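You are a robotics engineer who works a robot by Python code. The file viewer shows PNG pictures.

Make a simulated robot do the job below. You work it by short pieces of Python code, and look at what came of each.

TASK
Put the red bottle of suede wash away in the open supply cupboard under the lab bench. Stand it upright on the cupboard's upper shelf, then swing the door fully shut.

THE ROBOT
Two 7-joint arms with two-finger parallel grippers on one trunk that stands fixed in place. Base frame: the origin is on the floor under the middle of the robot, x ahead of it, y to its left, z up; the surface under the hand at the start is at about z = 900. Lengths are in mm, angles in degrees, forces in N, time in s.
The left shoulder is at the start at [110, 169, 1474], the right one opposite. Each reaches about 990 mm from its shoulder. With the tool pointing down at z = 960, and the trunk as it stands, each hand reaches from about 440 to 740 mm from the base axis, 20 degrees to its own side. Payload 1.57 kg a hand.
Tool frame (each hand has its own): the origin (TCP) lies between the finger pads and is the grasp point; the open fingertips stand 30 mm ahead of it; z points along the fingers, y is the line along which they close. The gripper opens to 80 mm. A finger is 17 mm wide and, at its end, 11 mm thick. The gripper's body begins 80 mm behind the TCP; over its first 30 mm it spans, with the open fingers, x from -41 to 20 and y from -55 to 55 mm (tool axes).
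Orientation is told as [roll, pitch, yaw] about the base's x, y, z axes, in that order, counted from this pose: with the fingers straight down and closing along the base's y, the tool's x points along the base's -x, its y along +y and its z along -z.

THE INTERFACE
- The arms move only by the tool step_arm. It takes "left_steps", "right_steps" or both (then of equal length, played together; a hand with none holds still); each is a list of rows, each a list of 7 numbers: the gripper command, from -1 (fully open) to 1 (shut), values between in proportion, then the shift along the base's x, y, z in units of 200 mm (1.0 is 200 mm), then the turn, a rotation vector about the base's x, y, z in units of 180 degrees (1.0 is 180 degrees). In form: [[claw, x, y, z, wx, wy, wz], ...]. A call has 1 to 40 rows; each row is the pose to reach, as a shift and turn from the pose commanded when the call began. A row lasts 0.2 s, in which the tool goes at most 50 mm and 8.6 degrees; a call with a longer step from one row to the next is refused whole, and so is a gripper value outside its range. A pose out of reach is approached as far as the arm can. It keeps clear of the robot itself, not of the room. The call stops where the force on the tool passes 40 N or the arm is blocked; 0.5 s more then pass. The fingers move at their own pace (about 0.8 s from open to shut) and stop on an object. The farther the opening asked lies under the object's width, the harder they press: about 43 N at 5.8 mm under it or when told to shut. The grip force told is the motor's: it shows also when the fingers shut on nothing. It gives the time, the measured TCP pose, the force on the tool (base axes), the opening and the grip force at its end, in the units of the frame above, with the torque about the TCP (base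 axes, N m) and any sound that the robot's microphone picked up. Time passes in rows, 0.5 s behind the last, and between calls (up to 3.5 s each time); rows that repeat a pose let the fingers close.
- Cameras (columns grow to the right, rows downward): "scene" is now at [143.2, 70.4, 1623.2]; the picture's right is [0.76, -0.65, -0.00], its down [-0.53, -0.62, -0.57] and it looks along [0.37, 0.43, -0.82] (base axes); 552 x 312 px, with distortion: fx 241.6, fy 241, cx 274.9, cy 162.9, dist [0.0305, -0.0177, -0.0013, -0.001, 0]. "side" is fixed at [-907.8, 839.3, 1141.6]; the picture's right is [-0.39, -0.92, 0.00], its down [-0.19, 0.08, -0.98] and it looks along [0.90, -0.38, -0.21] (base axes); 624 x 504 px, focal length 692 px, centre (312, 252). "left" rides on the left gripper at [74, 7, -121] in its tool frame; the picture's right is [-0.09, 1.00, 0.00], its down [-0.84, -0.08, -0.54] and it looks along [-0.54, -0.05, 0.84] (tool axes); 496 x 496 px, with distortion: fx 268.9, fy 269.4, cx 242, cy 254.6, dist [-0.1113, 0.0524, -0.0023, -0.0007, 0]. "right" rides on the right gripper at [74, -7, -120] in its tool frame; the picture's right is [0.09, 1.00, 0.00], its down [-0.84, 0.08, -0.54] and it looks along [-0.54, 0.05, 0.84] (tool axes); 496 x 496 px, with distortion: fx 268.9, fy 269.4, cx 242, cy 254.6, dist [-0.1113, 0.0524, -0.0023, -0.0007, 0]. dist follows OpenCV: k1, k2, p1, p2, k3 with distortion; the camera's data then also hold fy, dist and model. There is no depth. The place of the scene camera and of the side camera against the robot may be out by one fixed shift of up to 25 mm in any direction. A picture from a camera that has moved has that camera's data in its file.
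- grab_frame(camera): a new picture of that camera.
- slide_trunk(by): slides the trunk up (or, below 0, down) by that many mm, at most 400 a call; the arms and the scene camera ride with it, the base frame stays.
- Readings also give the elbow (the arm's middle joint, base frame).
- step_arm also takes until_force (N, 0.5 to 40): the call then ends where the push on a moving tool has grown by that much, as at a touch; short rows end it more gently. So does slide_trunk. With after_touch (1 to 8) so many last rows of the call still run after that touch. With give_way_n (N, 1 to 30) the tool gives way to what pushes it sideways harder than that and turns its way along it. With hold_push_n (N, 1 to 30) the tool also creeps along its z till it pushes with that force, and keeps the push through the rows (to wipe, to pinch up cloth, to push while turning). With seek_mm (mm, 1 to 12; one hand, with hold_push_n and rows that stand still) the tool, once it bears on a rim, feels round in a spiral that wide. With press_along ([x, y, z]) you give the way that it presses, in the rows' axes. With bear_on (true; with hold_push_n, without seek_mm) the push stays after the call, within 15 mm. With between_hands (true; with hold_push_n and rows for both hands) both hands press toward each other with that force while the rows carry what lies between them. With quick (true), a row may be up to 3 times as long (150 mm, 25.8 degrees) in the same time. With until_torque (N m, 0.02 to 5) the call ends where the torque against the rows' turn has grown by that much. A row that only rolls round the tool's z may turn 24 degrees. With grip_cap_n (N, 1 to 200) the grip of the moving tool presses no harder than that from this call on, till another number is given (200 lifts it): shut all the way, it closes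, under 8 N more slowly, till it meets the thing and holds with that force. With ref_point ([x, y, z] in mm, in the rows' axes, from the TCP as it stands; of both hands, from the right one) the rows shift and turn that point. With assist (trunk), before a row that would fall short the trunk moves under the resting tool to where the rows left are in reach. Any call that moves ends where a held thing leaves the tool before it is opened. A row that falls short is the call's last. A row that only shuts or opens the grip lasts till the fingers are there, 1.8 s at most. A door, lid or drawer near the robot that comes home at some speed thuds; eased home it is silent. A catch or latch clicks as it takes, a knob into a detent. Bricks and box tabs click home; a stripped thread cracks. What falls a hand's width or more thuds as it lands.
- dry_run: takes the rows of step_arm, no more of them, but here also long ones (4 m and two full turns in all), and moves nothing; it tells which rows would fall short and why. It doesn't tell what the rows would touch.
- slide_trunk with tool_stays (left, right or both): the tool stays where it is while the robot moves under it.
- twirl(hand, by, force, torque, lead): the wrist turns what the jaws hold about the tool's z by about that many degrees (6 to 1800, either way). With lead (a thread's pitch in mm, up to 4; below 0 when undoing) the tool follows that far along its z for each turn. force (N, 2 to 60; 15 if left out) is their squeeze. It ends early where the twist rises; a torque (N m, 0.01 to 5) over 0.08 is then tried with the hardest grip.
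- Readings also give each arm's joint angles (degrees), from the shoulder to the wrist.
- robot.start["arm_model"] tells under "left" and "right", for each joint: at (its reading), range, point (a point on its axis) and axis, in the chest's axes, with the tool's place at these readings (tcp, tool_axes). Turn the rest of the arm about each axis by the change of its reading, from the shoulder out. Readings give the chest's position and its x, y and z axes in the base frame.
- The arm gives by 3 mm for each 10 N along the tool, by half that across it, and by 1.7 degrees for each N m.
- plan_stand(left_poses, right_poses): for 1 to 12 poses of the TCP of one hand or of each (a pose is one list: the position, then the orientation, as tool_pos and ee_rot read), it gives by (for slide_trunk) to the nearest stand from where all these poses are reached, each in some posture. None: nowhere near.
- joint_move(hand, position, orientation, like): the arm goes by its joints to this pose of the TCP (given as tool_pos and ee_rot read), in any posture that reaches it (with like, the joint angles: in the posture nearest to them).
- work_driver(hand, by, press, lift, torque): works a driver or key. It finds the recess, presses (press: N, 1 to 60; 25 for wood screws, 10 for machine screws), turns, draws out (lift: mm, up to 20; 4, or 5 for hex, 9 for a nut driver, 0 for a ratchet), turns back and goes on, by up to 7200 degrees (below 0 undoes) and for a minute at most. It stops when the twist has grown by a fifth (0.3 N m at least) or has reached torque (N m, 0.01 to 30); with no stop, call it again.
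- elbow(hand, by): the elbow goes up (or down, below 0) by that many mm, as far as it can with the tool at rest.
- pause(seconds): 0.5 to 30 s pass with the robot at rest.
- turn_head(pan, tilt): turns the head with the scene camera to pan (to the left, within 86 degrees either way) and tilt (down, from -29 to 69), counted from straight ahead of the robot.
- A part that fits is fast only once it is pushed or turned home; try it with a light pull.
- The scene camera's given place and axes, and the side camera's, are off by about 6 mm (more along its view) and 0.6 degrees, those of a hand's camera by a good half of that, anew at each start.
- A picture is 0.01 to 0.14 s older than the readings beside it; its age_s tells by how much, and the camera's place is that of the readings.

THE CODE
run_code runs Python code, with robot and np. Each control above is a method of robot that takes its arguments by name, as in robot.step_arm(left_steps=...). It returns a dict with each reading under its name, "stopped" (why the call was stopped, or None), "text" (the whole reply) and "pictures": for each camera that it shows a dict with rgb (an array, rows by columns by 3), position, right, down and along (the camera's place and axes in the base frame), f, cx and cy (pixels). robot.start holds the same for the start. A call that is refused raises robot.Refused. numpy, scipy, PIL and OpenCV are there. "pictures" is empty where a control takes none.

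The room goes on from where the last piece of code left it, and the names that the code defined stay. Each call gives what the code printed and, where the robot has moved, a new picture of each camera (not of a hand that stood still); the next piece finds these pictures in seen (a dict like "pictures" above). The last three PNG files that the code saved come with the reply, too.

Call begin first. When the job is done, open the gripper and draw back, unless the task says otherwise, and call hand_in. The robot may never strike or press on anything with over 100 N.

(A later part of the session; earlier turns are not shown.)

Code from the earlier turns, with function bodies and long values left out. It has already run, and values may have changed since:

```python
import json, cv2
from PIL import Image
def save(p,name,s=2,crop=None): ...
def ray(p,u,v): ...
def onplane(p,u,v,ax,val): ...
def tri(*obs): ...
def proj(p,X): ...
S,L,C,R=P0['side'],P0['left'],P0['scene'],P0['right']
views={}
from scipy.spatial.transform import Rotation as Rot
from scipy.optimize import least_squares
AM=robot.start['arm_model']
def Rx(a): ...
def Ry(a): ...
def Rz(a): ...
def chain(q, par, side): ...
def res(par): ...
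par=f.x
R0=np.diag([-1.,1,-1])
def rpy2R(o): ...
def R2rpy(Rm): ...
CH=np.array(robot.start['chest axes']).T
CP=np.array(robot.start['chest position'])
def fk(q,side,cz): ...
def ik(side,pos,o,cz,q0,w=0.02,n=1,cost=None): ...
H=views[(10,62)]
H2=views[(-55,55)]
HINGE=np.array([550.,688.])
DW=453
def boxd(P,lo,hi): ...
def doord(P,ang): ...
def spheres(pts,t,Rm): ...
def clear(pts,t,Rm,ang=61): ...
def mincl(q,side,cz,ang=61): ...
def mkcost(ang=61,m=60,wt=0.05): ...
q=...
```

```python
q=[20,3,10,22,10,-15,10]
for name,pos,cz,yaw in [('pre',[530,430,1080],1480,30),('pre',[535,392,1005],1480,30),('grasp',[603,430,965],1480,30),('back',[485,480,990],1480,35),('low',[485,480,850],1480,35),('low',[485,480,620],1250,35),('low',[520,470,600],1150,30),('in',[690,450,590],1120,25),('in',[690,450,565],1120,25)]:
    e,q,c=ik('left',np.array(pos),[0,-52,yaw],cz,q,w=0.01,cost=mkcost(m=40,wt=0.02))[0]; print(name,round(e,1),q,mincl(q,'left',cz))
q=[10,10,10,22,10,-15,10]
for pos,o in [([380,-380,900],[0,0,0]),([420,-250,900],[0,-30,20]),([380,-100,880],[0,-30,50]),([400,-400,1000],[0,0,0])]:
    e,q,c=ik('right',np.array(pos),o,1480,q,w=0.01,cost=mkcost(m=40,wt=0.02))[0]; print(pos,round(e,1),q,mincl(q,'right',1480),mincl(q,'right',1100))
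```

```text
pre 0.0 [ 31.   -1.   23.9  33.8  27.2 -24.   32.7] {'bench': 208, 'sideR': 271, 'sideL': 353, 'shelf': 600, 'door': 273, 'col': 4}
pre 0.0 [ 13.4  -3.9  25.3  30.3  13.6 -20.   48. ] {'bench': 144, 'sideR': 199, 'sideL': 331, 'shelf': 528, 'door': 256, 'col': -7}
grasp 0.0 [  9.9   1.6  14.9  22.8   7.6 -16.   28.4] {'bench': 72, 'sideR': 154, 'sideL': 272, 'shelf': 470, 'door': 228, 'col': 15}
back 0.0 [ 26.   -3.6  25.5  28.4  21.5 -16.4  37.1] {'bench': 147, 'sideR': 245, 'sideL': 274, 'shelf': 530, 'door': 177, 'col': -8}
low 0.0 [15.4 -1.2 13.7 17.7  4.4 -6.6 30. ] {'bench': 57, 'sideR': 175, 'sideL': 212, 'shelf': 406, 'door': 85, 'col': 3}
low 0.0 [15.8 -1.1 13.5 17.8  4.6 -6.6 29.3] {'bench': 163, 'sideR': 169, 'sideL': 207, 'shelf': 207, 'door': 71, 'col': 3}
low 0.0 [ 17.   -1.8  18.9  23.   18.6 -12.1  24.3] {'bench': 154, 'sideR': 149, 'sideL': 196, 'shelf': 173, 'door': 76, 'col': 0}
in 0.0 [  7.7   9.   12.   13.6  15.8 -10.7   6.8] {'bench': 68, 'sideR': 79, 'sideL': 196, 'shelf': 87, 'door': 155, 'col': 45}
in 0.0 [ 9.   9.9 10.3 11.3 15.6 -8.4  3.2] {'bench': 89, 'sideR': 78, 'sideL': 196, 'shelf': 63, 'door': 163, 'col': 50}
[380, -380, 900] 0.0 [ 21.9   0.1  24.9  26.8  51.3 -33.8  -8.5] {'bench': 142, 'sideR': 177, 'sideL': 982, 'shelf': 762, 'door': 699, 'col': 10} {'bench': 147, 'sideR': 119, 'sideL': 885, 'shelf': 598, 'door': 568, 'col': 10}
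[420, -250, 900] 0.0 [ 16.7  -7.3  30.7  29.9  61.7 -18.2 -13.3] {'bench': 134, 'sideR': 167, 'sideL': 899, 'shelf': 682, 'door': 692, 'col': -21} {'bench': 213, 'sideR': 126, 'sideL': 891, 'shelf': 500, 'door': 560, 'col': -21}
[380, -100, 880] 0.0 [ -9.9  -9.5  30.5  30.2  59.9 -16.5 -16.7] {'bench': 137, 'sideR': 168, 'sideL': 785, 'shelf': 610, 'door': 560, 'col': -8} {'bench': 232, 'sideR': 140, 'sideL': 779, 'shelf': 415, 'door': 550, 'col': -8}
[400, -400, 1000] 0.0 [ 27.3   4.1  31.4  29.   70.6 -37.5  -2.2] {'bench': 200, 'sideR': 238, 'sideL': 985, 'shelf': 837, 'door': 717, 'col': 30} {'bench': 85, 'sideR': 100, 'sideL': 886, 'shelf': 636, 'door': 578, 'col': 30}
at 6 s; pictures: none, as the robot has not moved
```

```python
ST={'r':robot.start}; GR={'left':-1,'right':-1}
def upd(r,show=True):
    if 'left_tool_pos' in r or 'right_tool_pos' in r:
        d=dict(ST['r']); d.update(r); ST['r']=d
    if show: rep(r)
    return r
def rep(r=None,ang=None):
    s=ST['r']; cz=s['chest position'][2]
    if r is not None:
        print('stopped:',r.get('stopped'))
        for l in r['text'].split('\n'):
            if not l.startswith(('left_','right_','t:','chest','trunk travel','head pan')): print('  >',l)
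    for h in ('left','right'):
        print(h,s[h+'_tool_pos'],s[h+'_ee_rot'],'F',s[h+'_wrist_force'],'w',s[h+'_gripper_width'],s[h+'_finger_force'],'q',s[h+'_joint angles'],mincl(s[h+'_joint angles'],h,cz,ang if ang is not None else DANG[0]))
    print('cz',cz)
DANG=[61]
def cur(h): s=ST['r']; return np.array(s[h+'_tool_pos'],float),rpy2R(s[h+'_ee_rot'])
def rows_to(h,wps,step=25,astep=5,g=None):
    p0,Rs=cur(h); p,Rc=p0,Rs; rows=[]; g=GR[h] if g is None else g
    for pos,o in wps:
        pos=p if pos is None else np.array(pos,float); Rt=Rc if o is None else rpy2R(o)
        rv=Rot.from_matrix(Rt@Rc.T).as_rotvec()
        n=int(max(1,np.ceil(np.linalg.norm(pos-p)/step),np.ceil(np.degrees(np.linalg.norm(rv))/astep)))
        for i in range(1,n+1):
            Ri=Rot.from_rotvec(rv*i/n).as_matrix()@Rc
            rows.append([g]+list((p+(pos-p)*i/n-p0)/200)+list(Rot.from_matrix(Ri@Rs.T).as_rotvec()/np.pi))
        p,Rc=pos,Rt
    return [[float(x) for x in r] for r in rows]
def dry(h,wps,**k):
    print(robot.dry_run(**{h+'_steps':rows_to(h,wps,**k)})['text'])
def move(h,wps,step=25,astep=5,g=None,show=True,**kw):
    if g is not None: GR[h]=g
    return upd(robot.step_arm(**{h+'_steps':rows_to(h,wps,step,astep)},**kw),show)
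upd(robot.turn_head(pan=15,tilt=60),False)
upd(robot.slide_trunk(by=92))
dry('right',[([560,-250,1260],None),([410,-440,1080],[0,0,-20])])
```

```text
stopped: None
left [481.9, 527.2, 1298.5] [-0.2, 0.1, 0.1] F [-0.4, 0.8, -0.1] w 79.8 0.2 q [103.0, 37.6, -35.8, 5.8, 24.8, -39.5, -20.4] {'bench': 465, 'sideR': 557, 'sideL': 512, 'shelf': 871, 'door': 504, 'col': 122}
right [686.0, 3.5, 1285.0] [0.1, 0.2, 0.0] F [0.4, 0.1, -0.2] w 79.9 0.0 q [3.5, 34.6, -13.0, 3.7, 6.8, -39.0, 25.1] {'bench': 449, 'sideR': 484, 'sideL': 795, 'shelf': 875, 'door': 772, 'col': 112}
cz 1478.1
right hand would fall short: row 6, 7, 8, 9, 10, 11, 12, 13, 14, 15, 16, 17, 18, 19, 20, 21, 22, 23, 24, 25 (row 6: joint 3, 6 at its end (1 is at the shoulder); short by 12.0 mm and 0.0 degrees; no clear posture reaches the last pose from here; it does with the tool turned by [-14.0, 5.0, 0.0] degrees about the base axes; with assist the robot looks for a place from which the rows are in reach)
at 9 s; pictures: scene, right, left, side
```

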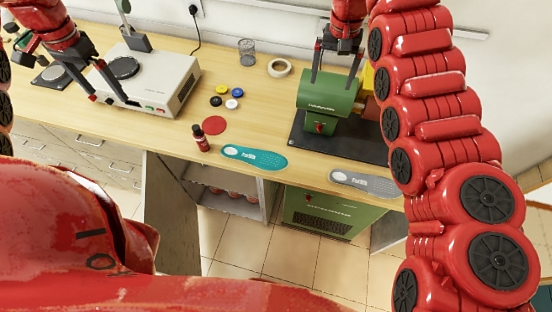

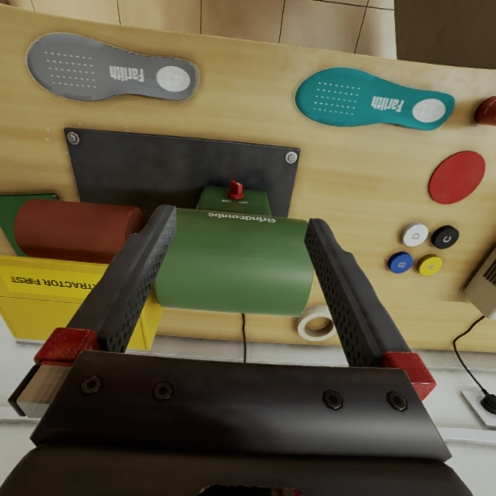

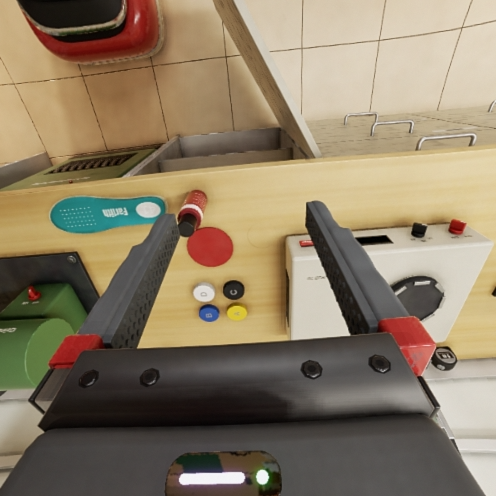

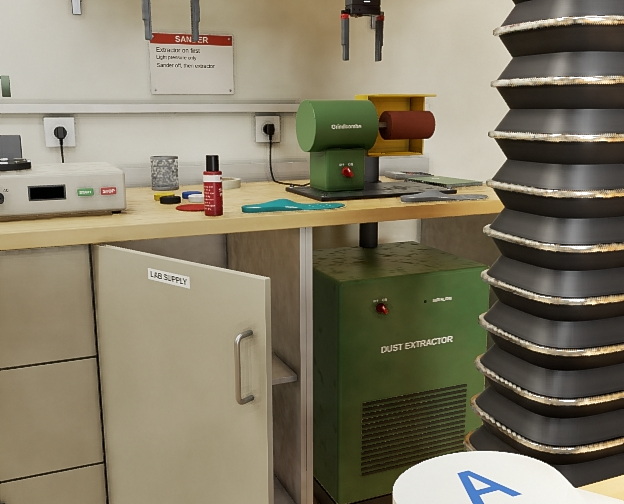

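```python
P1=seen
wp=[([600,-250,1280],[0,-20,-20]),([470,-440,1200],[0,-30,-45]),([400,-490,1050],[0,-30,-50])]
dry('right',wp)
q=ST['r']['right_joint angles']
for pos,o in wp:
    e,q,c=ik('right',np.array(pos),o,1478,q,w=0.02)[0]; print(pos,round(e,1),q,mincl(q,'right',1478),mincl(q,'right',1100))
```

```text
right hand would fall short: row 5, 6, 7, 8, 9, 10, 11, 12, 13, 14, 15, 16, 17, 18, 19, 20, 21, 22, 23, 24, 25, 26, 27, 28 (row 5: joint 3, 6 at its end (1 is at the shoulder); short by 24.0 mm and 3.0 degrees; another posture of the arm reaches the last pose; with assist the robot looks for a place from which the rows are in reach)
[600, -250, 1280] 69.6 [ 65.2  36.3 -35.5   6.   16.3 -38.5  33.3] {'bench': 455, 'sideR': 490, 'sideL': 1011, 'shelf': 970, 'door': 807, 'col': 147} {'bench': 77, 'sideR': 112, 'sideL': 882, 'shelf': 656, 'door': 609, 'col': 147}
[470, -440, 1200] 136.0 [ 88.7  29.7 -35.5   6.2  -2.9 -38.5  26.6] {'bench': 369, 'sideR': 404, 'sideL': 1062, 'shelf': 1040, 'door': 804, 'col': 129} {'bench': -8, 'sideR': 26, 'sideL': 915, 'shelf': 791, 'door': 609, 'col': 129}
[400, -490, 1050] 124.4 [ 86.9  36.5 -35.5 -14.7  21.7 -11.9  16.9] {'bench': 159, 'sideR': 198, 'sideL': 1066, 'shelf': 925, 'door': 810, 'col': 137} {'bench': 47, 'sideR': 42, 'sideL': 915, 'shelf': 742, 'door': 609, 'col': 137}
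at 9 s; pictures: scene, side
```

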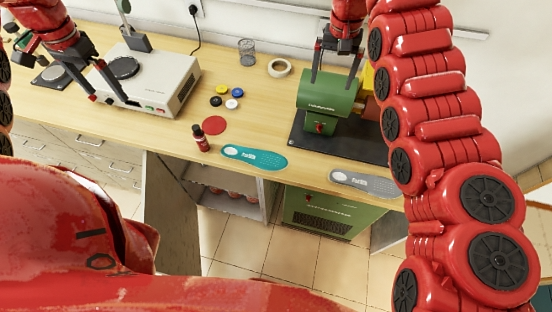

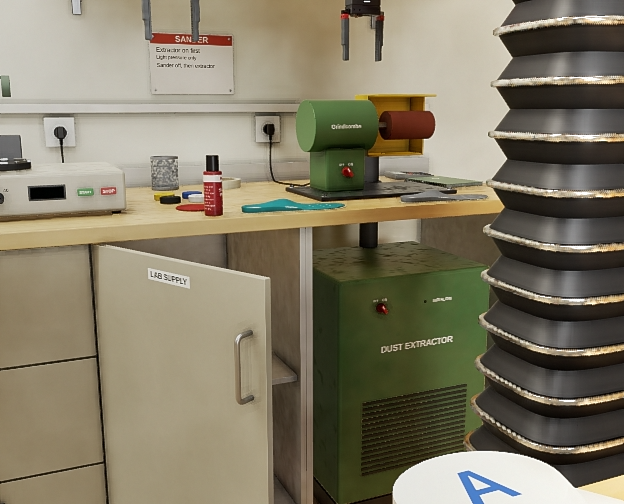

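```python
def jpath(side,qa,qb,cz,n=8,ang=61):
    for s in np.linspace(0,1,n+1):
        q=np.array(qa)*(1-s)+np.array(qb)*s; pts,t,Rm=fk(q,side,cz)
        print(round(s,2),t,R2rpy(Rm),mincl(q,side,cz,ang))
qR=np.array([50,3,5,26,0,-25,0.])
jpath('right',ST['r']['right_joint angles'],qR,1478)
e,qL,c=ik('left',np.array([540,420,1070]),[0,-52,30],1478,[35,2,10,30,20,-22,20],w=0.01)[0];print(e,qL)
jpath('left',ST['r']['left_joint angles'],qL,1478)
```

```text
0.0 [ 682.7    0.8 1287.8] [ 0.   0.1 -0.2] {'bench': 449, 'sideR': 484, 'sideL': 795, 'shelf': 875, 'door': 772, 'col': 112}
0.12 [ 729.3  -70.5 1239.8] [ 6.4 -3.8 -7.5] {'bench': 397, 'sideR': 432, 'sideL': 836, 'shelf': 855, 'door': 772, 'col': 115}
0.25 [ 755.8 -161.7 1188.5] [ 10.6  -8.1 -16.3] {'bench': 342, 'sideR': 377, 'sideL': 895, 'shelf': 846, 'door': 771, 'col': 114}
0.38 [ 754.9 -265.5 1135.5] [ 12.5 -12.7 -25.6] {'bench': 287, 'sideR': 322, 'sideL': 968, 'shelf': 851, 'door': 769, 'col': 108}
0.5 [ 723.2 -371.3 1084.3] [ 12.  -17.7 -34.3] {'bench': 235, 'sideR': 270, 'sideL': 983, 'shelf': 858, 'door': 766, 'col': 99}
0.62 [ 662.6 -467.5 1039.3] [  9.2 -23.1 -41.4] {'bench': 191, 'sideR': 226, 'sideL': 987, 'shelf': 869, 'door': 751, 'col': 86}
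0.75 [ 580.3 -544.2 1004.3] [  4.1 -28.6 -45.7] {'bench': 155, 'sideR': 194, 'sideL': 985, 'shelf': 868, 'door': 731, 'col': 69}
0.88 [ 487.5 -595.1  982. ] [ -3.4 -33.6 -46.6] {'bench': 139, 'sideR': 177, 'sideL': 980, 'shelf': 864, 'door': 708, 'col': 49}
1.0 [ 396.7 -618.3  972.6] [-12.7 -37.4 -43.8] {'bench': 166, 'sideR': 203, 'sideL': 969, 'shelf': 862, 'door': 683, 'col': 27}
0.0059745634299621835 [ 28.7  -1.2  14.5  33.4  15.5 -25.2  21.4]
0.0 [ 478.3  524.5 1301.1] [-0.2  0.2  0. ] {'bench': 465, 'sideR': 557, 'sideL': 512, 'shelf': 871, 'door': 504, 'col': 122}
0.12 [ 560.8  535.  1338.8] [ -6.  -20.5   7. ] {'bench': 494, 'sideR': 596, 'sideL': 539, 'shelf': 898, 'door': 505, 'col': 128}
0.25 [ 606.8  562.8 1345. ] [-17.  -33.5  22. ] {'bench': 477, 'sideR': 575, 'sideL': 524, 'shelf': 884, 'door': 461, 'col': 128}
0.38 [ 624.1  593.4 1308. ] [-28.6 -37.9  40.6] {'bench': 421, 'sideR': 515, 'sideL': 470, 'shelf': 827, 'door': 413, 'col': 120}
0.5 [ 618.   609.6 1239.4] [-33.7 -37.6  55.2] {'bench': 349, 'sideR': 455, 'sideL': 397, 'shelf': 755, 'door': 363, 'col': 105}
0.62 [ 594.4  602.2 1165.5] [-31.3 -37.9  62.4] {'bench': 279, 'sideR': 404, 'sideL': 330, 'shelf': 686, 'door': 312, 'col': 84}
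0.75 [ 565.7  570.7 1110.2] [-23.6 -41.5  61.2] {'bench': 229, 'sideR': 352, 'sideL': 295, 'shelf': 633, 'door': 278, 'col': 58}
0.88 [ 546.7  513.  1081.6] [-12.7 -47.3  50.5] {'bench': 203, 'sideR': 297, 'sideL': 303, 'shelf': 602, 'door': 263, 'col': 30}
1.0 [ 540.  420. 1070.] [ -0. -52.  30.] {'bench': 195, 'sideR': 254, 'sideL': 351, 'shelf': 588, 'door': 262, 'col': 3}
at 9 s; pictures: none, as the robot has not moved
```

```python
p,Rm=cur('right'); sh=np.array([110.5,-169.5,0])
wp=[(sh+Rz(np.radians(-a))@(p-sh),R2rpy(Rz(np.radians(-a))@Rm)) for a in np.arange(3,64,3)]
dry('right',wp,step=40)
r=move('right',wp,step=40)
```

```text
every row is in reach
stopped: None
  > right joints allow a turn about the tool's z of: [150.0, -190.0]
left [482.1, 525.9, 1300.8] [-0.2, 0.0, 0.1] F [0.2, -1.2, -0.1] w 79.8 0.1 q [103.4, 37.5, -36.2, 5.6, 24.5, -39.1, -20.6] {'bench': 465, 'sideR': 557, 'sideL': 512, 'shelf': 871, 'door': 504, 'col': 121}
right [522.8, -607.4, 1287.7] [0.1, 0.2, -63.0] F [-0.5, 0.5, 0.0] w 79.9 0.2 q [66.5, 35.9, -12.6, 1.4, 8.2, -37.1, 23.7] {'bench': 457, 'sideR': 492, 'sideL': 1063, 'shelf': 1076, 'door': 811, 'col': 147}
cz 1484.2
at 15 s; pictures: scene, right, side
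```

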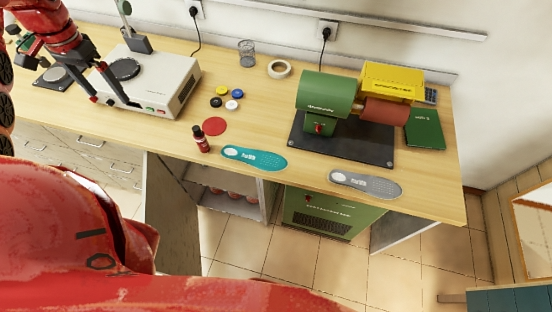

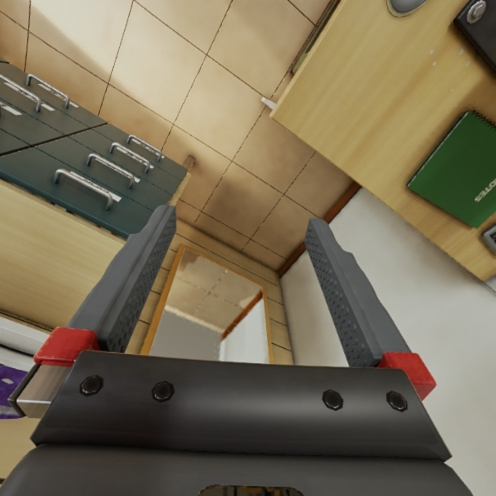

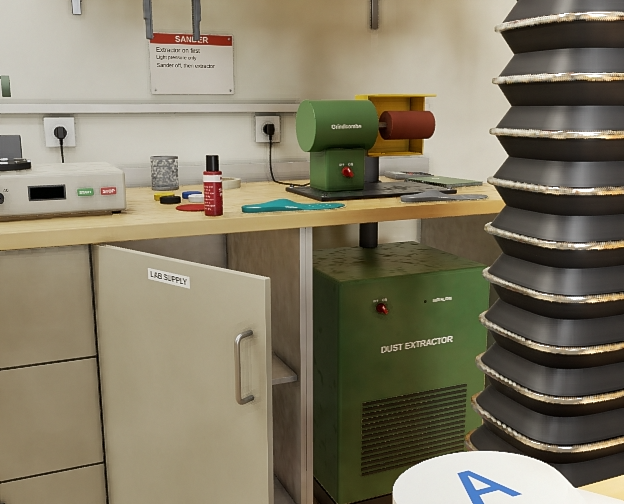

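```python
Rr=seen['right']; Hh=seen['scene']
print('foot',onplane(Rr,190,160,2,0),onplane(Hh,438,297,2,0),'bench corner',onplane(Rr,270,116,2,900),onplane(Hh,466,226,2,900))
for z in (700,800,900): print(z,onplane(Rr,125,238,2,z),onplane(Rr,0,178,2,z))
qR=np.array([55,1,3,24,0,-24,0.])
jpath('right',ST['r']['right_joint angles'],qR,1484)
```

```text
foot [ 433.5 -960.4    0. ] [ 453.7 -937.5    0. ] bench corner [ 548.2 -554.7  900. ] [ 544.1 -536.4  900. ]
700 [  391.5 -1067.    700. ] [   25.4 -1072.7   700. ]
800 [ 404.5 -993.2  800. ] [  90.2 -998.2  800. ]
900 [ 417.6 -919.5  900. ] [ 154.9 -923.6  900. ]
0.0 [ 519.9 -609.5 1291.4] [  0.1  -0.1 -63.1] {'bench': 457, 'sideR': 492, 'sideL': 1063, 'shelf': 1076, 'door': 811, 'col': 147}
0.12 [ 541.5 -625.7 1231.9] [  6.2  -2.8 -62.3] {'bench': 404, 'sideR': 439, 'sideL': 1060, 'shelf': 1065, 'door': 807, 'col': 143}
0.25 [ 547.7 -638.9 1168.3] [ 10.5  -5.8 -63.2] {'bench': 345, 'sideR': 380, 'sideL': 1056, 'shelf': 1055, 'door': 803, 'col': 135}
0.38 [ 537.7 -647.2 1102.5] [ 12.5  -9.  -64.8] {'bench': 284, 'sideR': 318, 'sideL': 1053, 'shelf': 1026, 'door': 799, 'col': 123}
0.5 [ 512.2 -648.5 1037.8] [ 12.3 -12.5 -66.1] {'bench': 222, 'sideR': 257, 'sideL': 1045, 'shelf': 983, 'door': 789, 'col': 107}
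0.62 [ 473.9 -641.3  978.9] [ 10.1 -16.3 -66.2] {'bench': 168, 'sideR': 204, 'sideL': 1036, 'shelf': 939, 'door': 777, 'col': 87}
0.75 [ 427.3 -625.4  930.5] [  5.8 -20.2 -64.2] {'bench': 135, 'sideR': 172, 'sideL': 1010, 'shelf': 900, 'door': 744, 'col': 65}
0.88 [ 378.2 -601.2  896. ] [  0.  -23.9 -59.6] {'bench': 136, 'sideR': 170, 'sideL': 981, 'shelf': 868, 'door': 702, 'col': 41}
1.0 [ 332.7 -569.4  876.8] [ -6.9 -26.8 -52.2] {'bench': 165, 'sideR': 193, 'sideL': 957, 'shelf': 848, 'door': 665, 'col': 16}
at 15 s; pictures: none, as the robot has not moved
```

```python
def jmove(h,q,show=True):
    pts,t,Rm=fk(q,h,ST['r']['chest position'][2])
    return upd(robot.joint_move(hand=h,position=[float(x) for x in t],orientation=[float(x) for x in R2rpy(Rm)],like=[float(x) for x in q]),show)
r=jmove('right',qR)
e,qL,c=ik('left',np.array([545,425,1085]),[0,-52,30],1484,[30,0,14,33,15,-25,20],w=0.01)[0];print(e,qL)
r=jmove('left',qL)
for c in ('left','scene','side'):
    pp=robot.grab_frame(camera=c)['pictures'][c]; save(pp,c+'.png',2)
```

```text
stopped: None
left [482.3, 526.3, 1299.8] [-0.2, 0.0, 0.1] F [0.2, 0.4, 0.1] w 79.8 0.1 q [102.7, 37.6, -35.8, 5.6, 24.8, -39.3, -20.5] {'bench': 464, 'sideR': 556, 'sideL': 511, 'shelf': 870, 'door': 504, 'col': 122}
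right [331.9, -569.4, 878.3] [-6.7, -27.1, -52.1] F [0.5, 0.6, 0.3] w 79.9 0.1 q [53.9, 1.3, 4.6, 24.3, 2.6, -24.6, 1.4] {'bench': 165, 'sideR': 195, 'sideL': 961, 'shelf': 855, 'door': 670, 'col': 17}
cz 1480.3
0.0053055027677694 [ 28.9  -0.5  15.9  33.4  17.9 -25.5  22.9]
stopped: None
left [546.0, 424.1, 1081.6] [0.1, -51.7, 29.9] F [-0.2, -0.1, -0.7] w 79.8 0.0 q [28.8, 0.1, 14.3, 33.3, 16.7, -26.3, 20.4] {'bench': 204, 'sideR': 267, 'sideL': 357, 'shelf': 602, 'door': 269, 'col': 9}
right [331.4, -569.2, 876.0] [-6.7, -27.1, -52.1] F [-0.3, 0.9, -0.6] w 79.9 0.2 q [54.9, 1.4, 3.6, 24.2, 1.2, -24.6, 0.1] {'bench': 164, 'sideR': 194, 'sideL': 959, 'shelf': 851, 'door': 669, 'col': 18}
cz 1480.1
at 26 s; pictures: scene, right, left, side, left.png, scene.png, side.png
```

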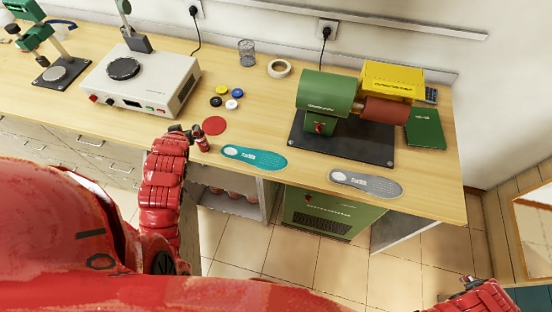

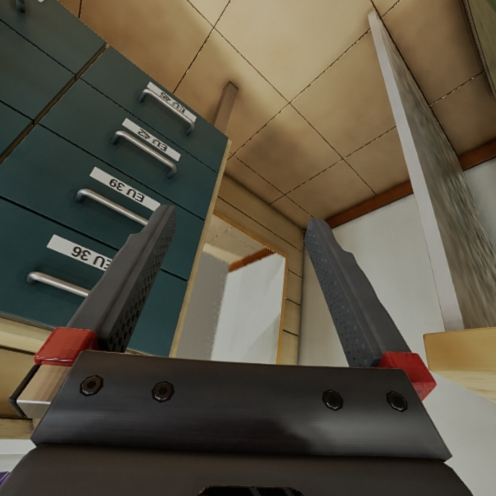

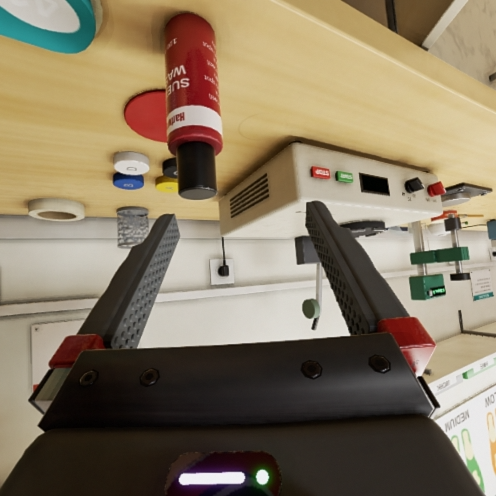

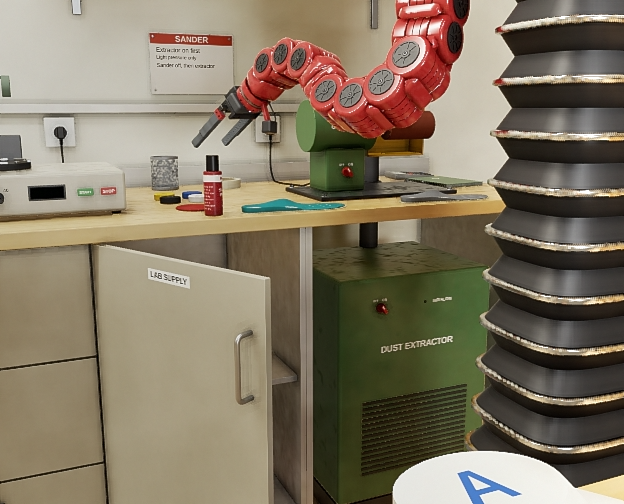

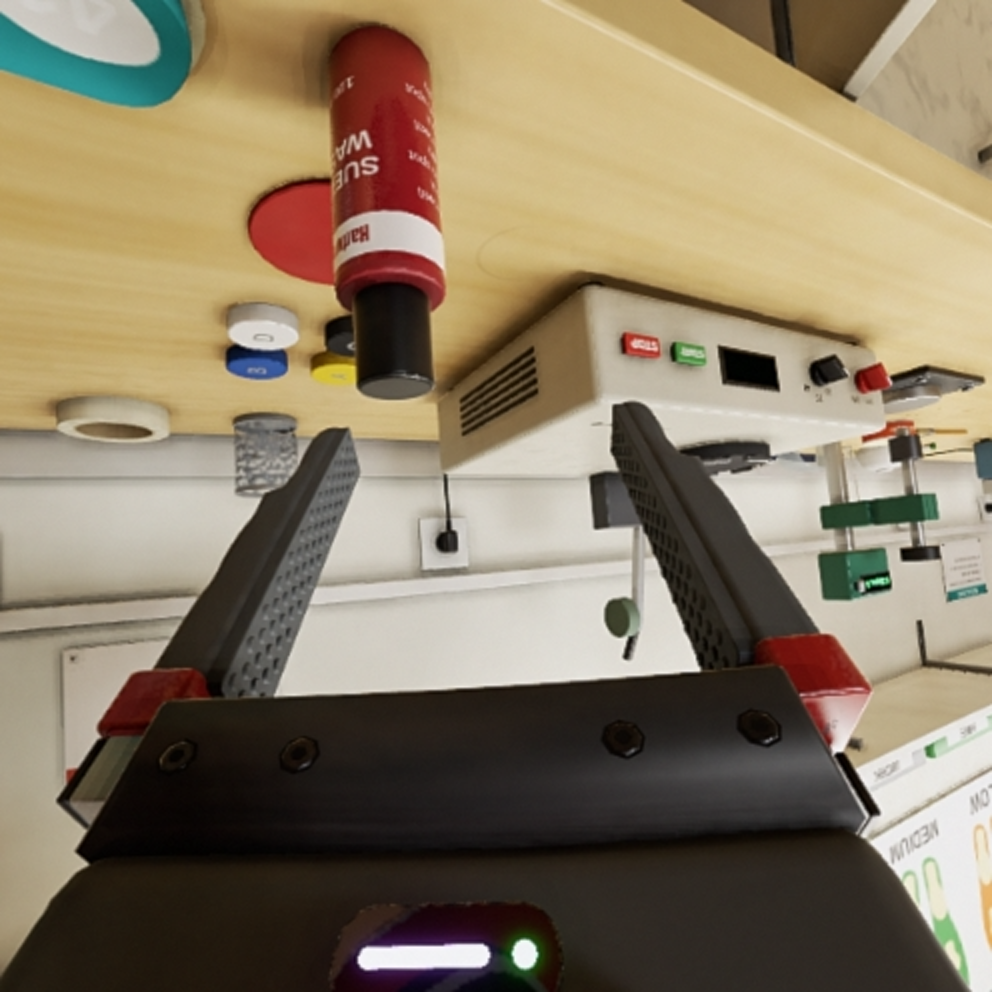

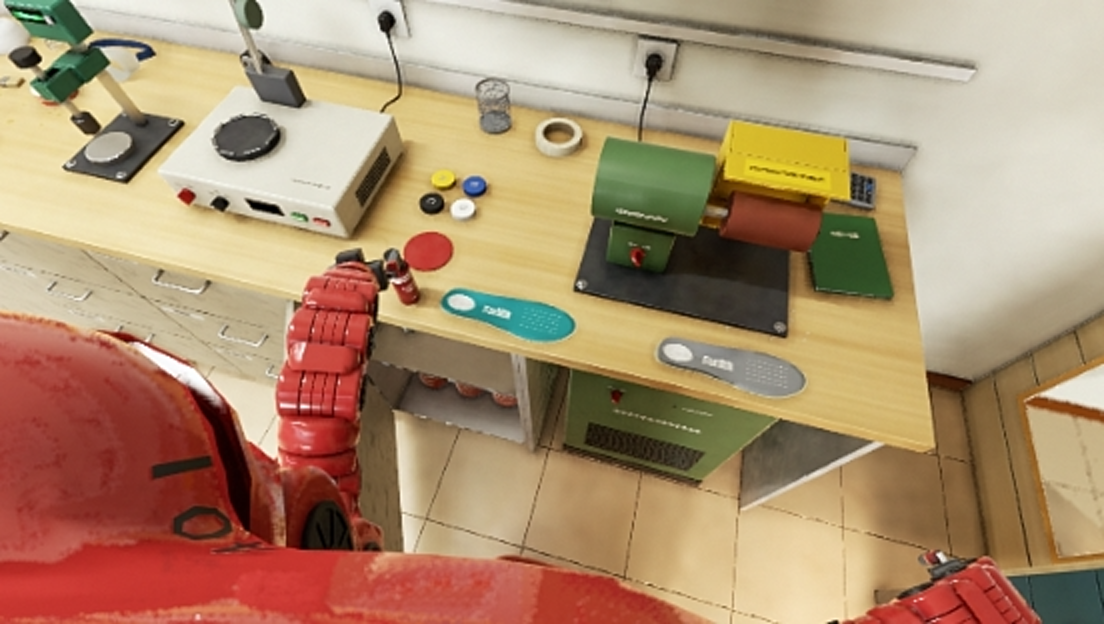

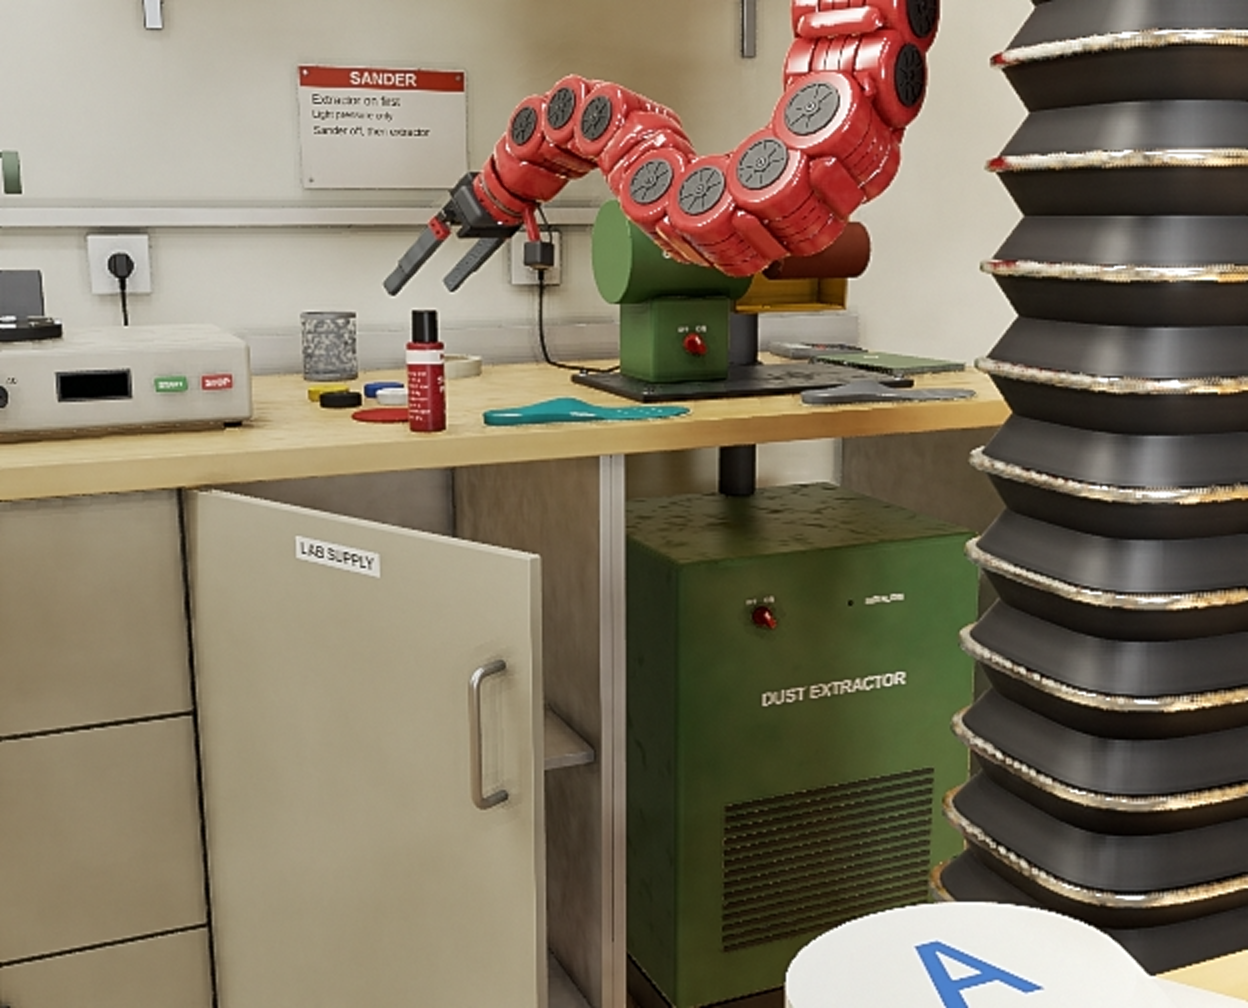

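```python
L2=seen['left']; L1=P1['left']; S2=seen['side']
print(tri((L2,395/2,384/2),(L1,186,229)), tri((L2,395/2,384/2),(L,350/2,522/2)))
def circ(c,r,z): a=np.linspace(0,2*np.pi,40); return np.c_[c[0]+r*np.cos(a),c[1]+r*np.sin(a),np.full(40,z)]
def overlay(p,lines,name,s=3,crop=None):
    im=cv2.resize(np.ascontiguousarray(p['rgb']),None,fx=s,fy=s,interpolation=cv2.INTER_CUBIC)
    for l in lines:
        uv=(proj(p,l)+0.5)*s-0.5
        cv2.polylines(im,[np.round(uv).astype(np.int32)],False,(0,255,0),1,cv2.LINE_AA)
    if crop: im=im[crop[1]*s:crop[3]*s,crop[0]*s:crop[2]*s]
    if name: Image.fromarray(im).save(name)
    return im
B=tri((L2,395/2,384/2),(L1,186,229))[0]
ls=[circ(B,12.5,B[2]),circ(B,19,900),circ(B,19,B[2]-38)]
a=overlay(L2,ls,None,4,(130,0,260,220)); b=overlay(L1,ls,None,8,(150,160,230,270))
Image.fromarray(np.hstack([a,b])).save('o.png')
```

```text
(array([ 599. ,  423.6, 1031.5]), [2.3, 2.3]) (array([ 600.8,  423.9, 1030.6]), [2.2, 2.2])
at 26 s; pictures: o.png
```

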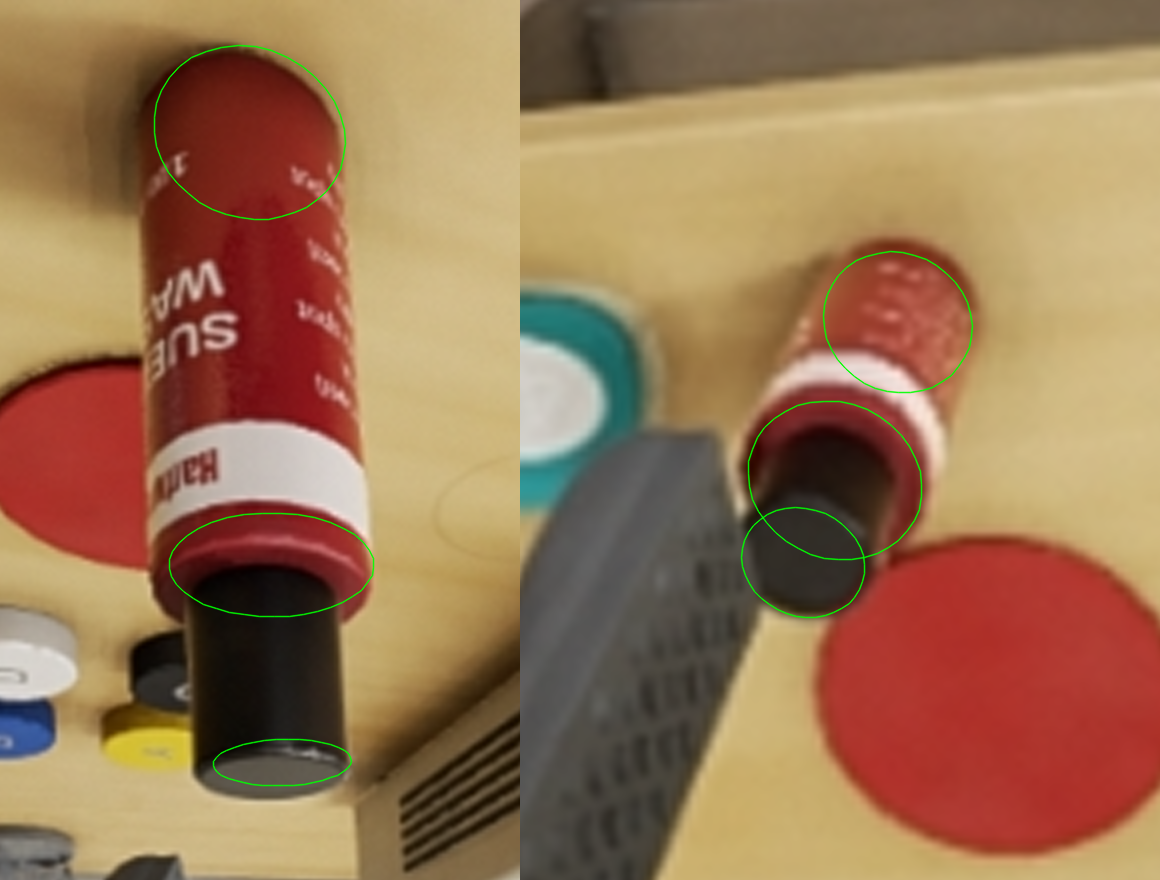

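```python
O=[0,-52,30]; d=rpy2R(O)[:,2]; G=np.array([599,422.5,963.])
wp=[([535,390,1060],O),(G-65*d,O)]
dry('left',wp)
r=move('left',wp,step=15)
```

```text
every row is in reach
stopped: None
  > left joints allow a turn about the tool's z of: [240.0, -230.0]
left [552.4, 397.3, 1001.8] [0.0, -52.3, 30.1] F [-0.1, -0.6, 0.6] w 79.8 0.0 q [17.2, -1.7, 13.2, 29.3, 5.5, -20.6, 27.3] {'bench': 131, 'sideR': 187, 'sideL': 322, 'shelf': 520, 'door': 253, 'col': 1}
right [331.3, -569.2, 875.9] [-6.8, -26.9, -52.2] F [1.0, 0.0, -0.4] w 79.9 0.0 q [55.0, 1.4, 3.6, 24.3, 1.2, -24.6, 0.1] {'bench': 165, 'sideR': 195, 'sideL': 959, 'shelf': 851, 'door': 669, 'col': 18}
cz 1480.0
at 28 s; pictures: scene, left, side
```

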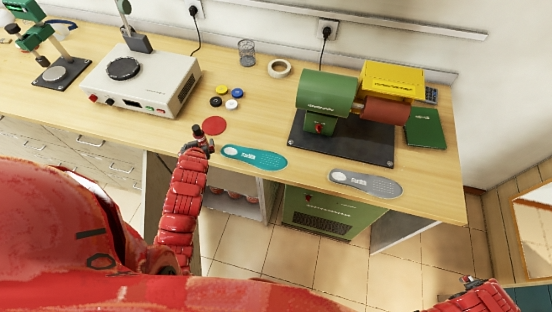

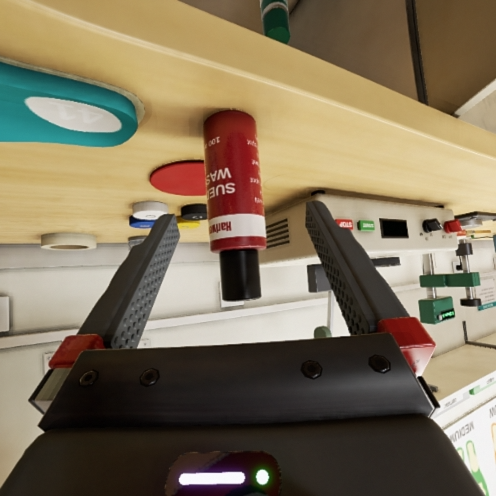

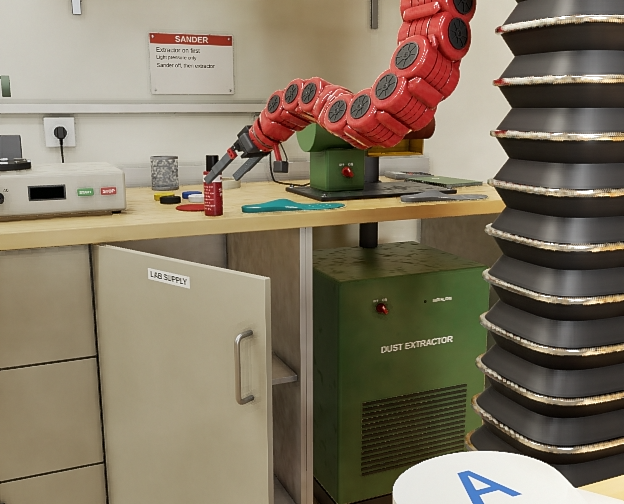

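```python
L3=seen['left']; p,Rm=cur('left')
def T(loc): return p+np.array(loc,float)@Rm.T
ls=[circ(G,13.5,1032),circ(G,20.5,900),circ(G,20.5,998),T([[8.5,40,-60],[8.5,40,30],[-8.5,40,30],[-8.5,40,-60]]),T([[8.5,-40,-60],[8.5,-40,30],[-8.5,-40,30],[-8.5,-40,-60]]),T([[0,0,0],[0,0,65]])]
overlay(L3,ls,'o.png',4,(110,90,380,350))
print(tri((L3,241,299),(L2,395/2,384/2)))
```

```text
(array([ 603.3,  422.4, 1031.5]), [0.5, 0.5])
at 28 s; pictures: o.png
```

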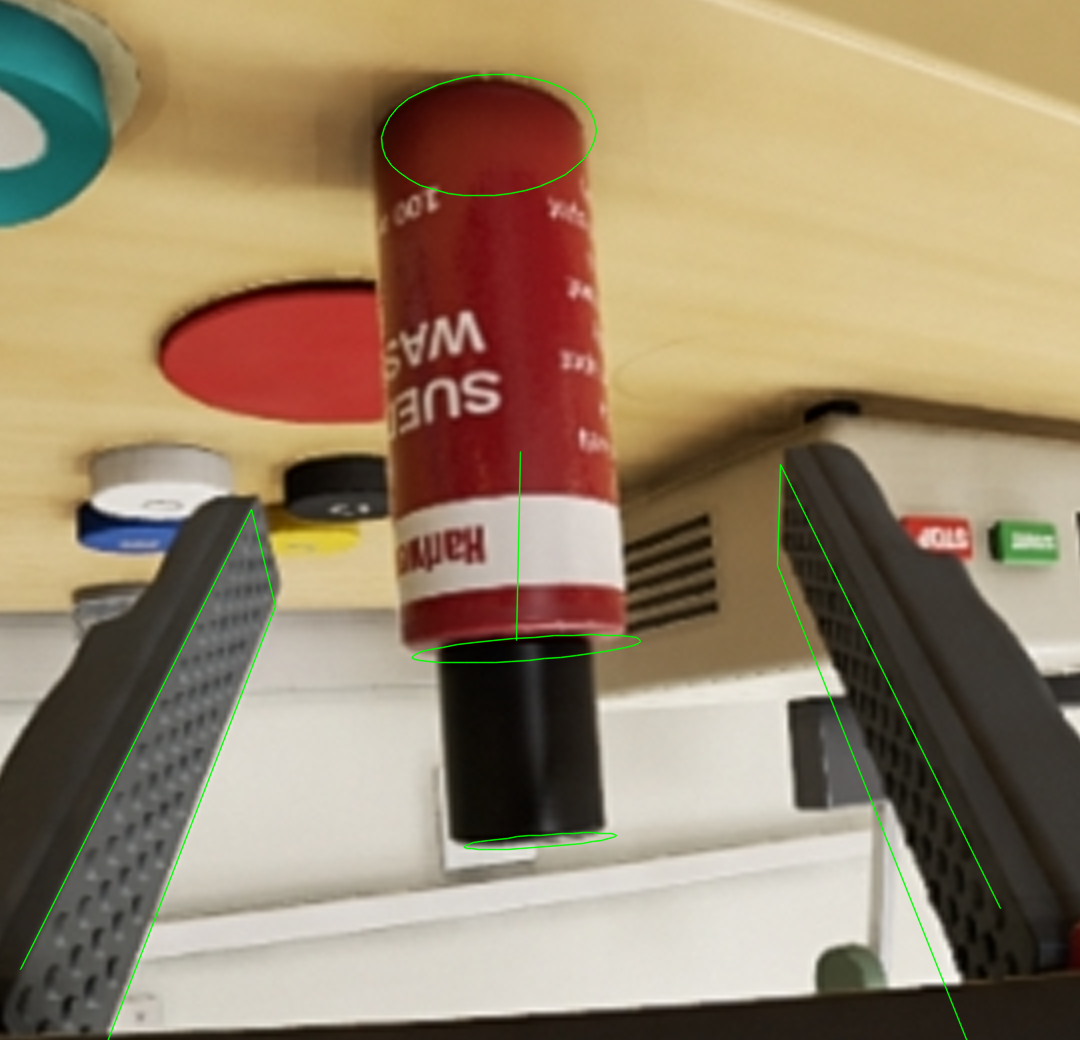

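```python
G=np.array([602.5,420.5,963.])
r=move('left',[(G-45*d,O),(G,O)],step=10,until_force=6)
```

```text
stopped: None
  > left joints allow a turn about the tool's z of: [240.0, -230.0]
left [603.5, 419.7, 965.8] [0.3, -51.9, 29.8] F [-0.5, 0.8, -0.3] w 79.8 0.1 q [11.8, 1.9, 12.0, 23.4, 4.1, -16.8, 25.4] {'bench': 74, 'sideR': 149, 'sideL': 283, 'shelf': 473, 'door': 240, 'col': 16}
right [331.5, -569.1, 875.9] [-6.8, -26.9, -52.2] F [0.1, -0.1, -0.1] w 79.9 0.0 q [55.0, 1.3, 3.6, 24.3, 1.2, -24.6, 0.1] {'bench': 165, 'sideR': 195, 'sideL': 959, 'shelf': 851, 'door': 668, 'col': 17}
cz 1480.0
at 31 s; pictures: scene, left, side
```

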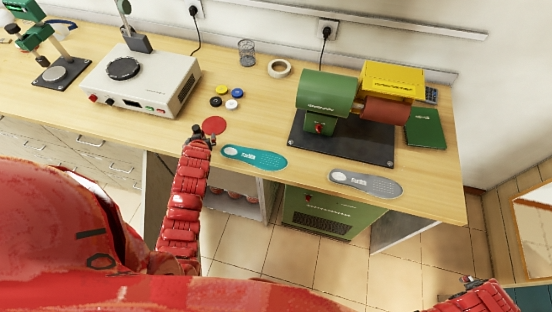

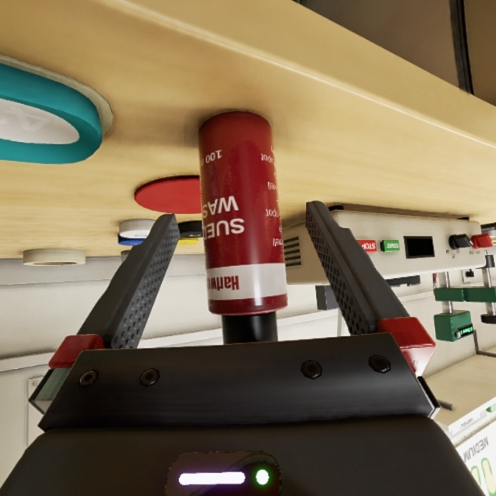

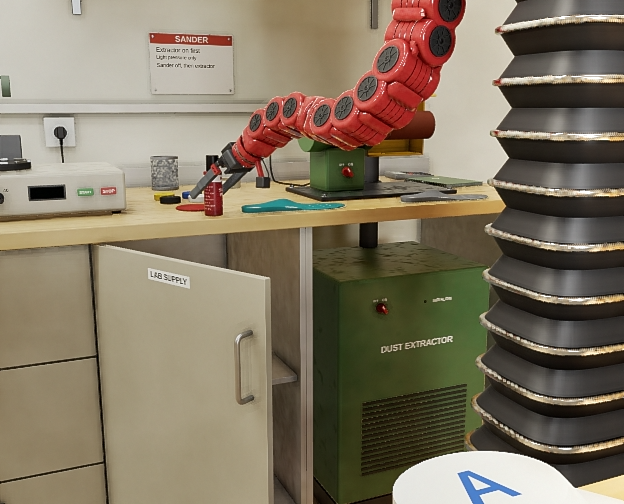

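```python
GR['left']=1
r=upd(robot.step_arm(left_steps=[[0.3*-1,0,0,0,0,0,0]]+[[1,0,0,0,0,0,0]]*5,grip_cap_n=25))
GP=cur('left'); Lg=r['pictures']['left']
```

```text
stopped: None
  > left joints allow a turn about the tool's z of: [240.0, -230.0]
left [603.5, 420.1, 965.3] [-0.3, -52.0, 30.2] F [0.3, 0.5, -0.2] w 40.2 24.3 q [12.0, 2.0, 12.0, 23.3, 4.4, -16.7, 25.3] {'bench': 73, 'sideR': 149, 'sideL': 282, 'shelf': 473, 'door': 239, 'col': 17}
right [331.5, -569.1, 876.0] [-6.8, -27.0, -52.2] F [0.3, -0.6, 0.7] w 79.9 0.0 q [55.0, 1.3, 3.6, 24.3, 1.2, -24.6, 0.1] {'bench': 165, 'sideR': 195, 'sideL': 959, 'shelf': 851, 'door': 668, 'col': 17}
cz 1480.0
Traceback (most recent call last):
  File "code20", line 4, in <module>
    GP=cur('left'); Lg=r['pictures']['left']
                       ~~~~~~~~~~~~~^^^^^^^^
KeyError: 'left'
at 34 s; pictures: scene, left, side
```

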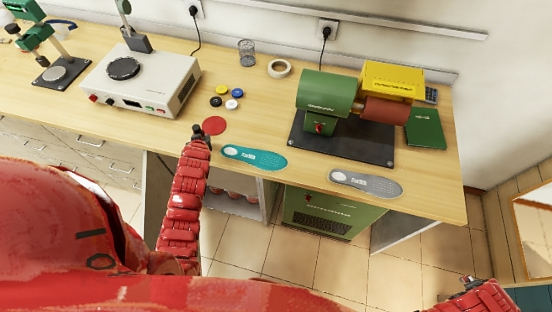

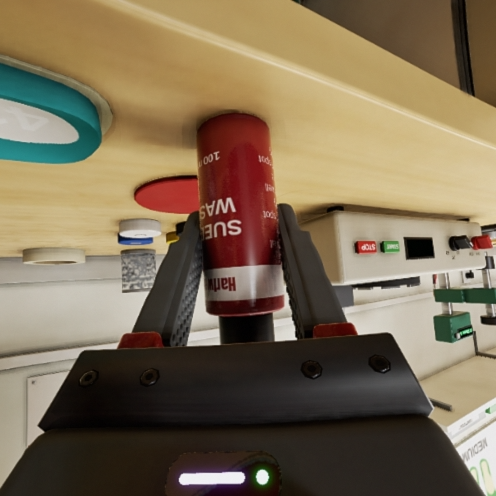

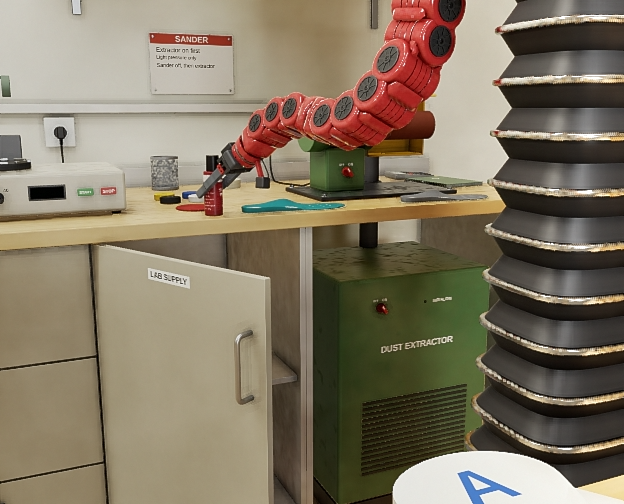

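```python
Lg=seen['left']
r=move('left',[([603.5,420,1000],None)],step=10)
wp=[([540,455,1000],[0,-52,33]),([478,478,990],[0,-52,38])]
dry('left',wp)
```

```text
stopped: None
  > left joints allow a turn about the tool's z of: [230.0, -220.0]
left [601.7, 422.2, 997.5] [-0.4, -52.0, 30.2] F [-0.8, 0.1, -0.2] w 40.2 24.3 q [13.9, 1.9, 12.9, 25.4, 7.2, -19.2, 24.5] {'bench': 102, 'sideR': 174, 'sideL': 300, 'shelf': 505, 'door': 260, 'col': 17}
right [331.4, -569.1, 876.0] [-6.8, -26.9, -52.3] F [-0.2, 0.4, -0.4] w 79.9 0.0 q [55.0, 1.3, 3.6, 24.3, 1.2, -24.6, 0.1] {'bench': 165, 'sideR': 195, 'sideL': 959, 'shelf': 851, 'door': 668, 'col': 17}
cz 1480.0
every row is in reach
at 36 s; pictures: scene, left, side
```

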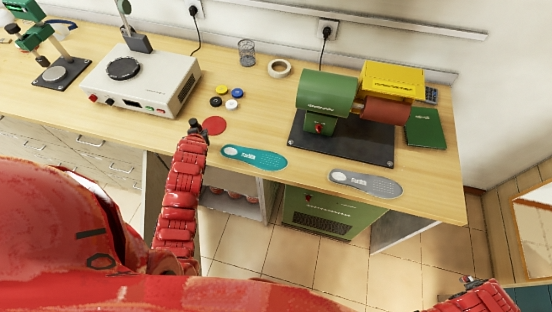

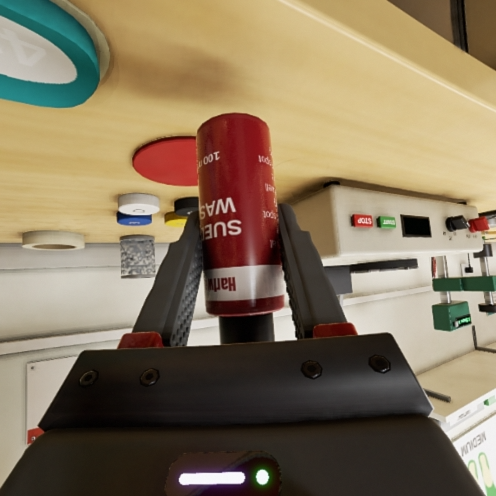

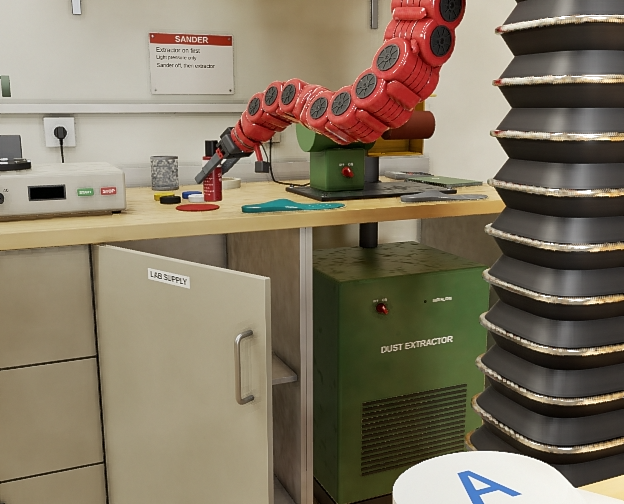

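```python
r=move('left',wp,step=15)
dry('left',[([478,465,850],[0,-52,38])])
```

```text
stopped: None
  > left joints allow a turn about the tool's z of: [230.0, -240.0]
left [479.8, 477.2, 992.0] [0.2, -51.9, 37.5] F [-0.1, -0.1, -1.1] w 40.2 24.6 q [30.9, -2.8, 16.8, 29.5, 13.3, -19.0, 26.1] {'bench': 150, 'sideR': 246, 'sideL': 279, 'shelf': 534, 'door': 188, 'col': -5}
right [331.4, -569.1, 876.0] [-6.8, -26.9, -52.3] F [1.2, -0.3, 0.1] w 79.9 0.1 q [54.9, 1.4, 3.6, 24.2, 1.1, -24.6, 0.1] {'bench': 165, 'sideR': 194, 'sideL': 959, 'shelf': 851, 'door': 669, 'col': 18}
cz 1480.0
every row is in reach
at 38 s; pictures: scene, left, side
```

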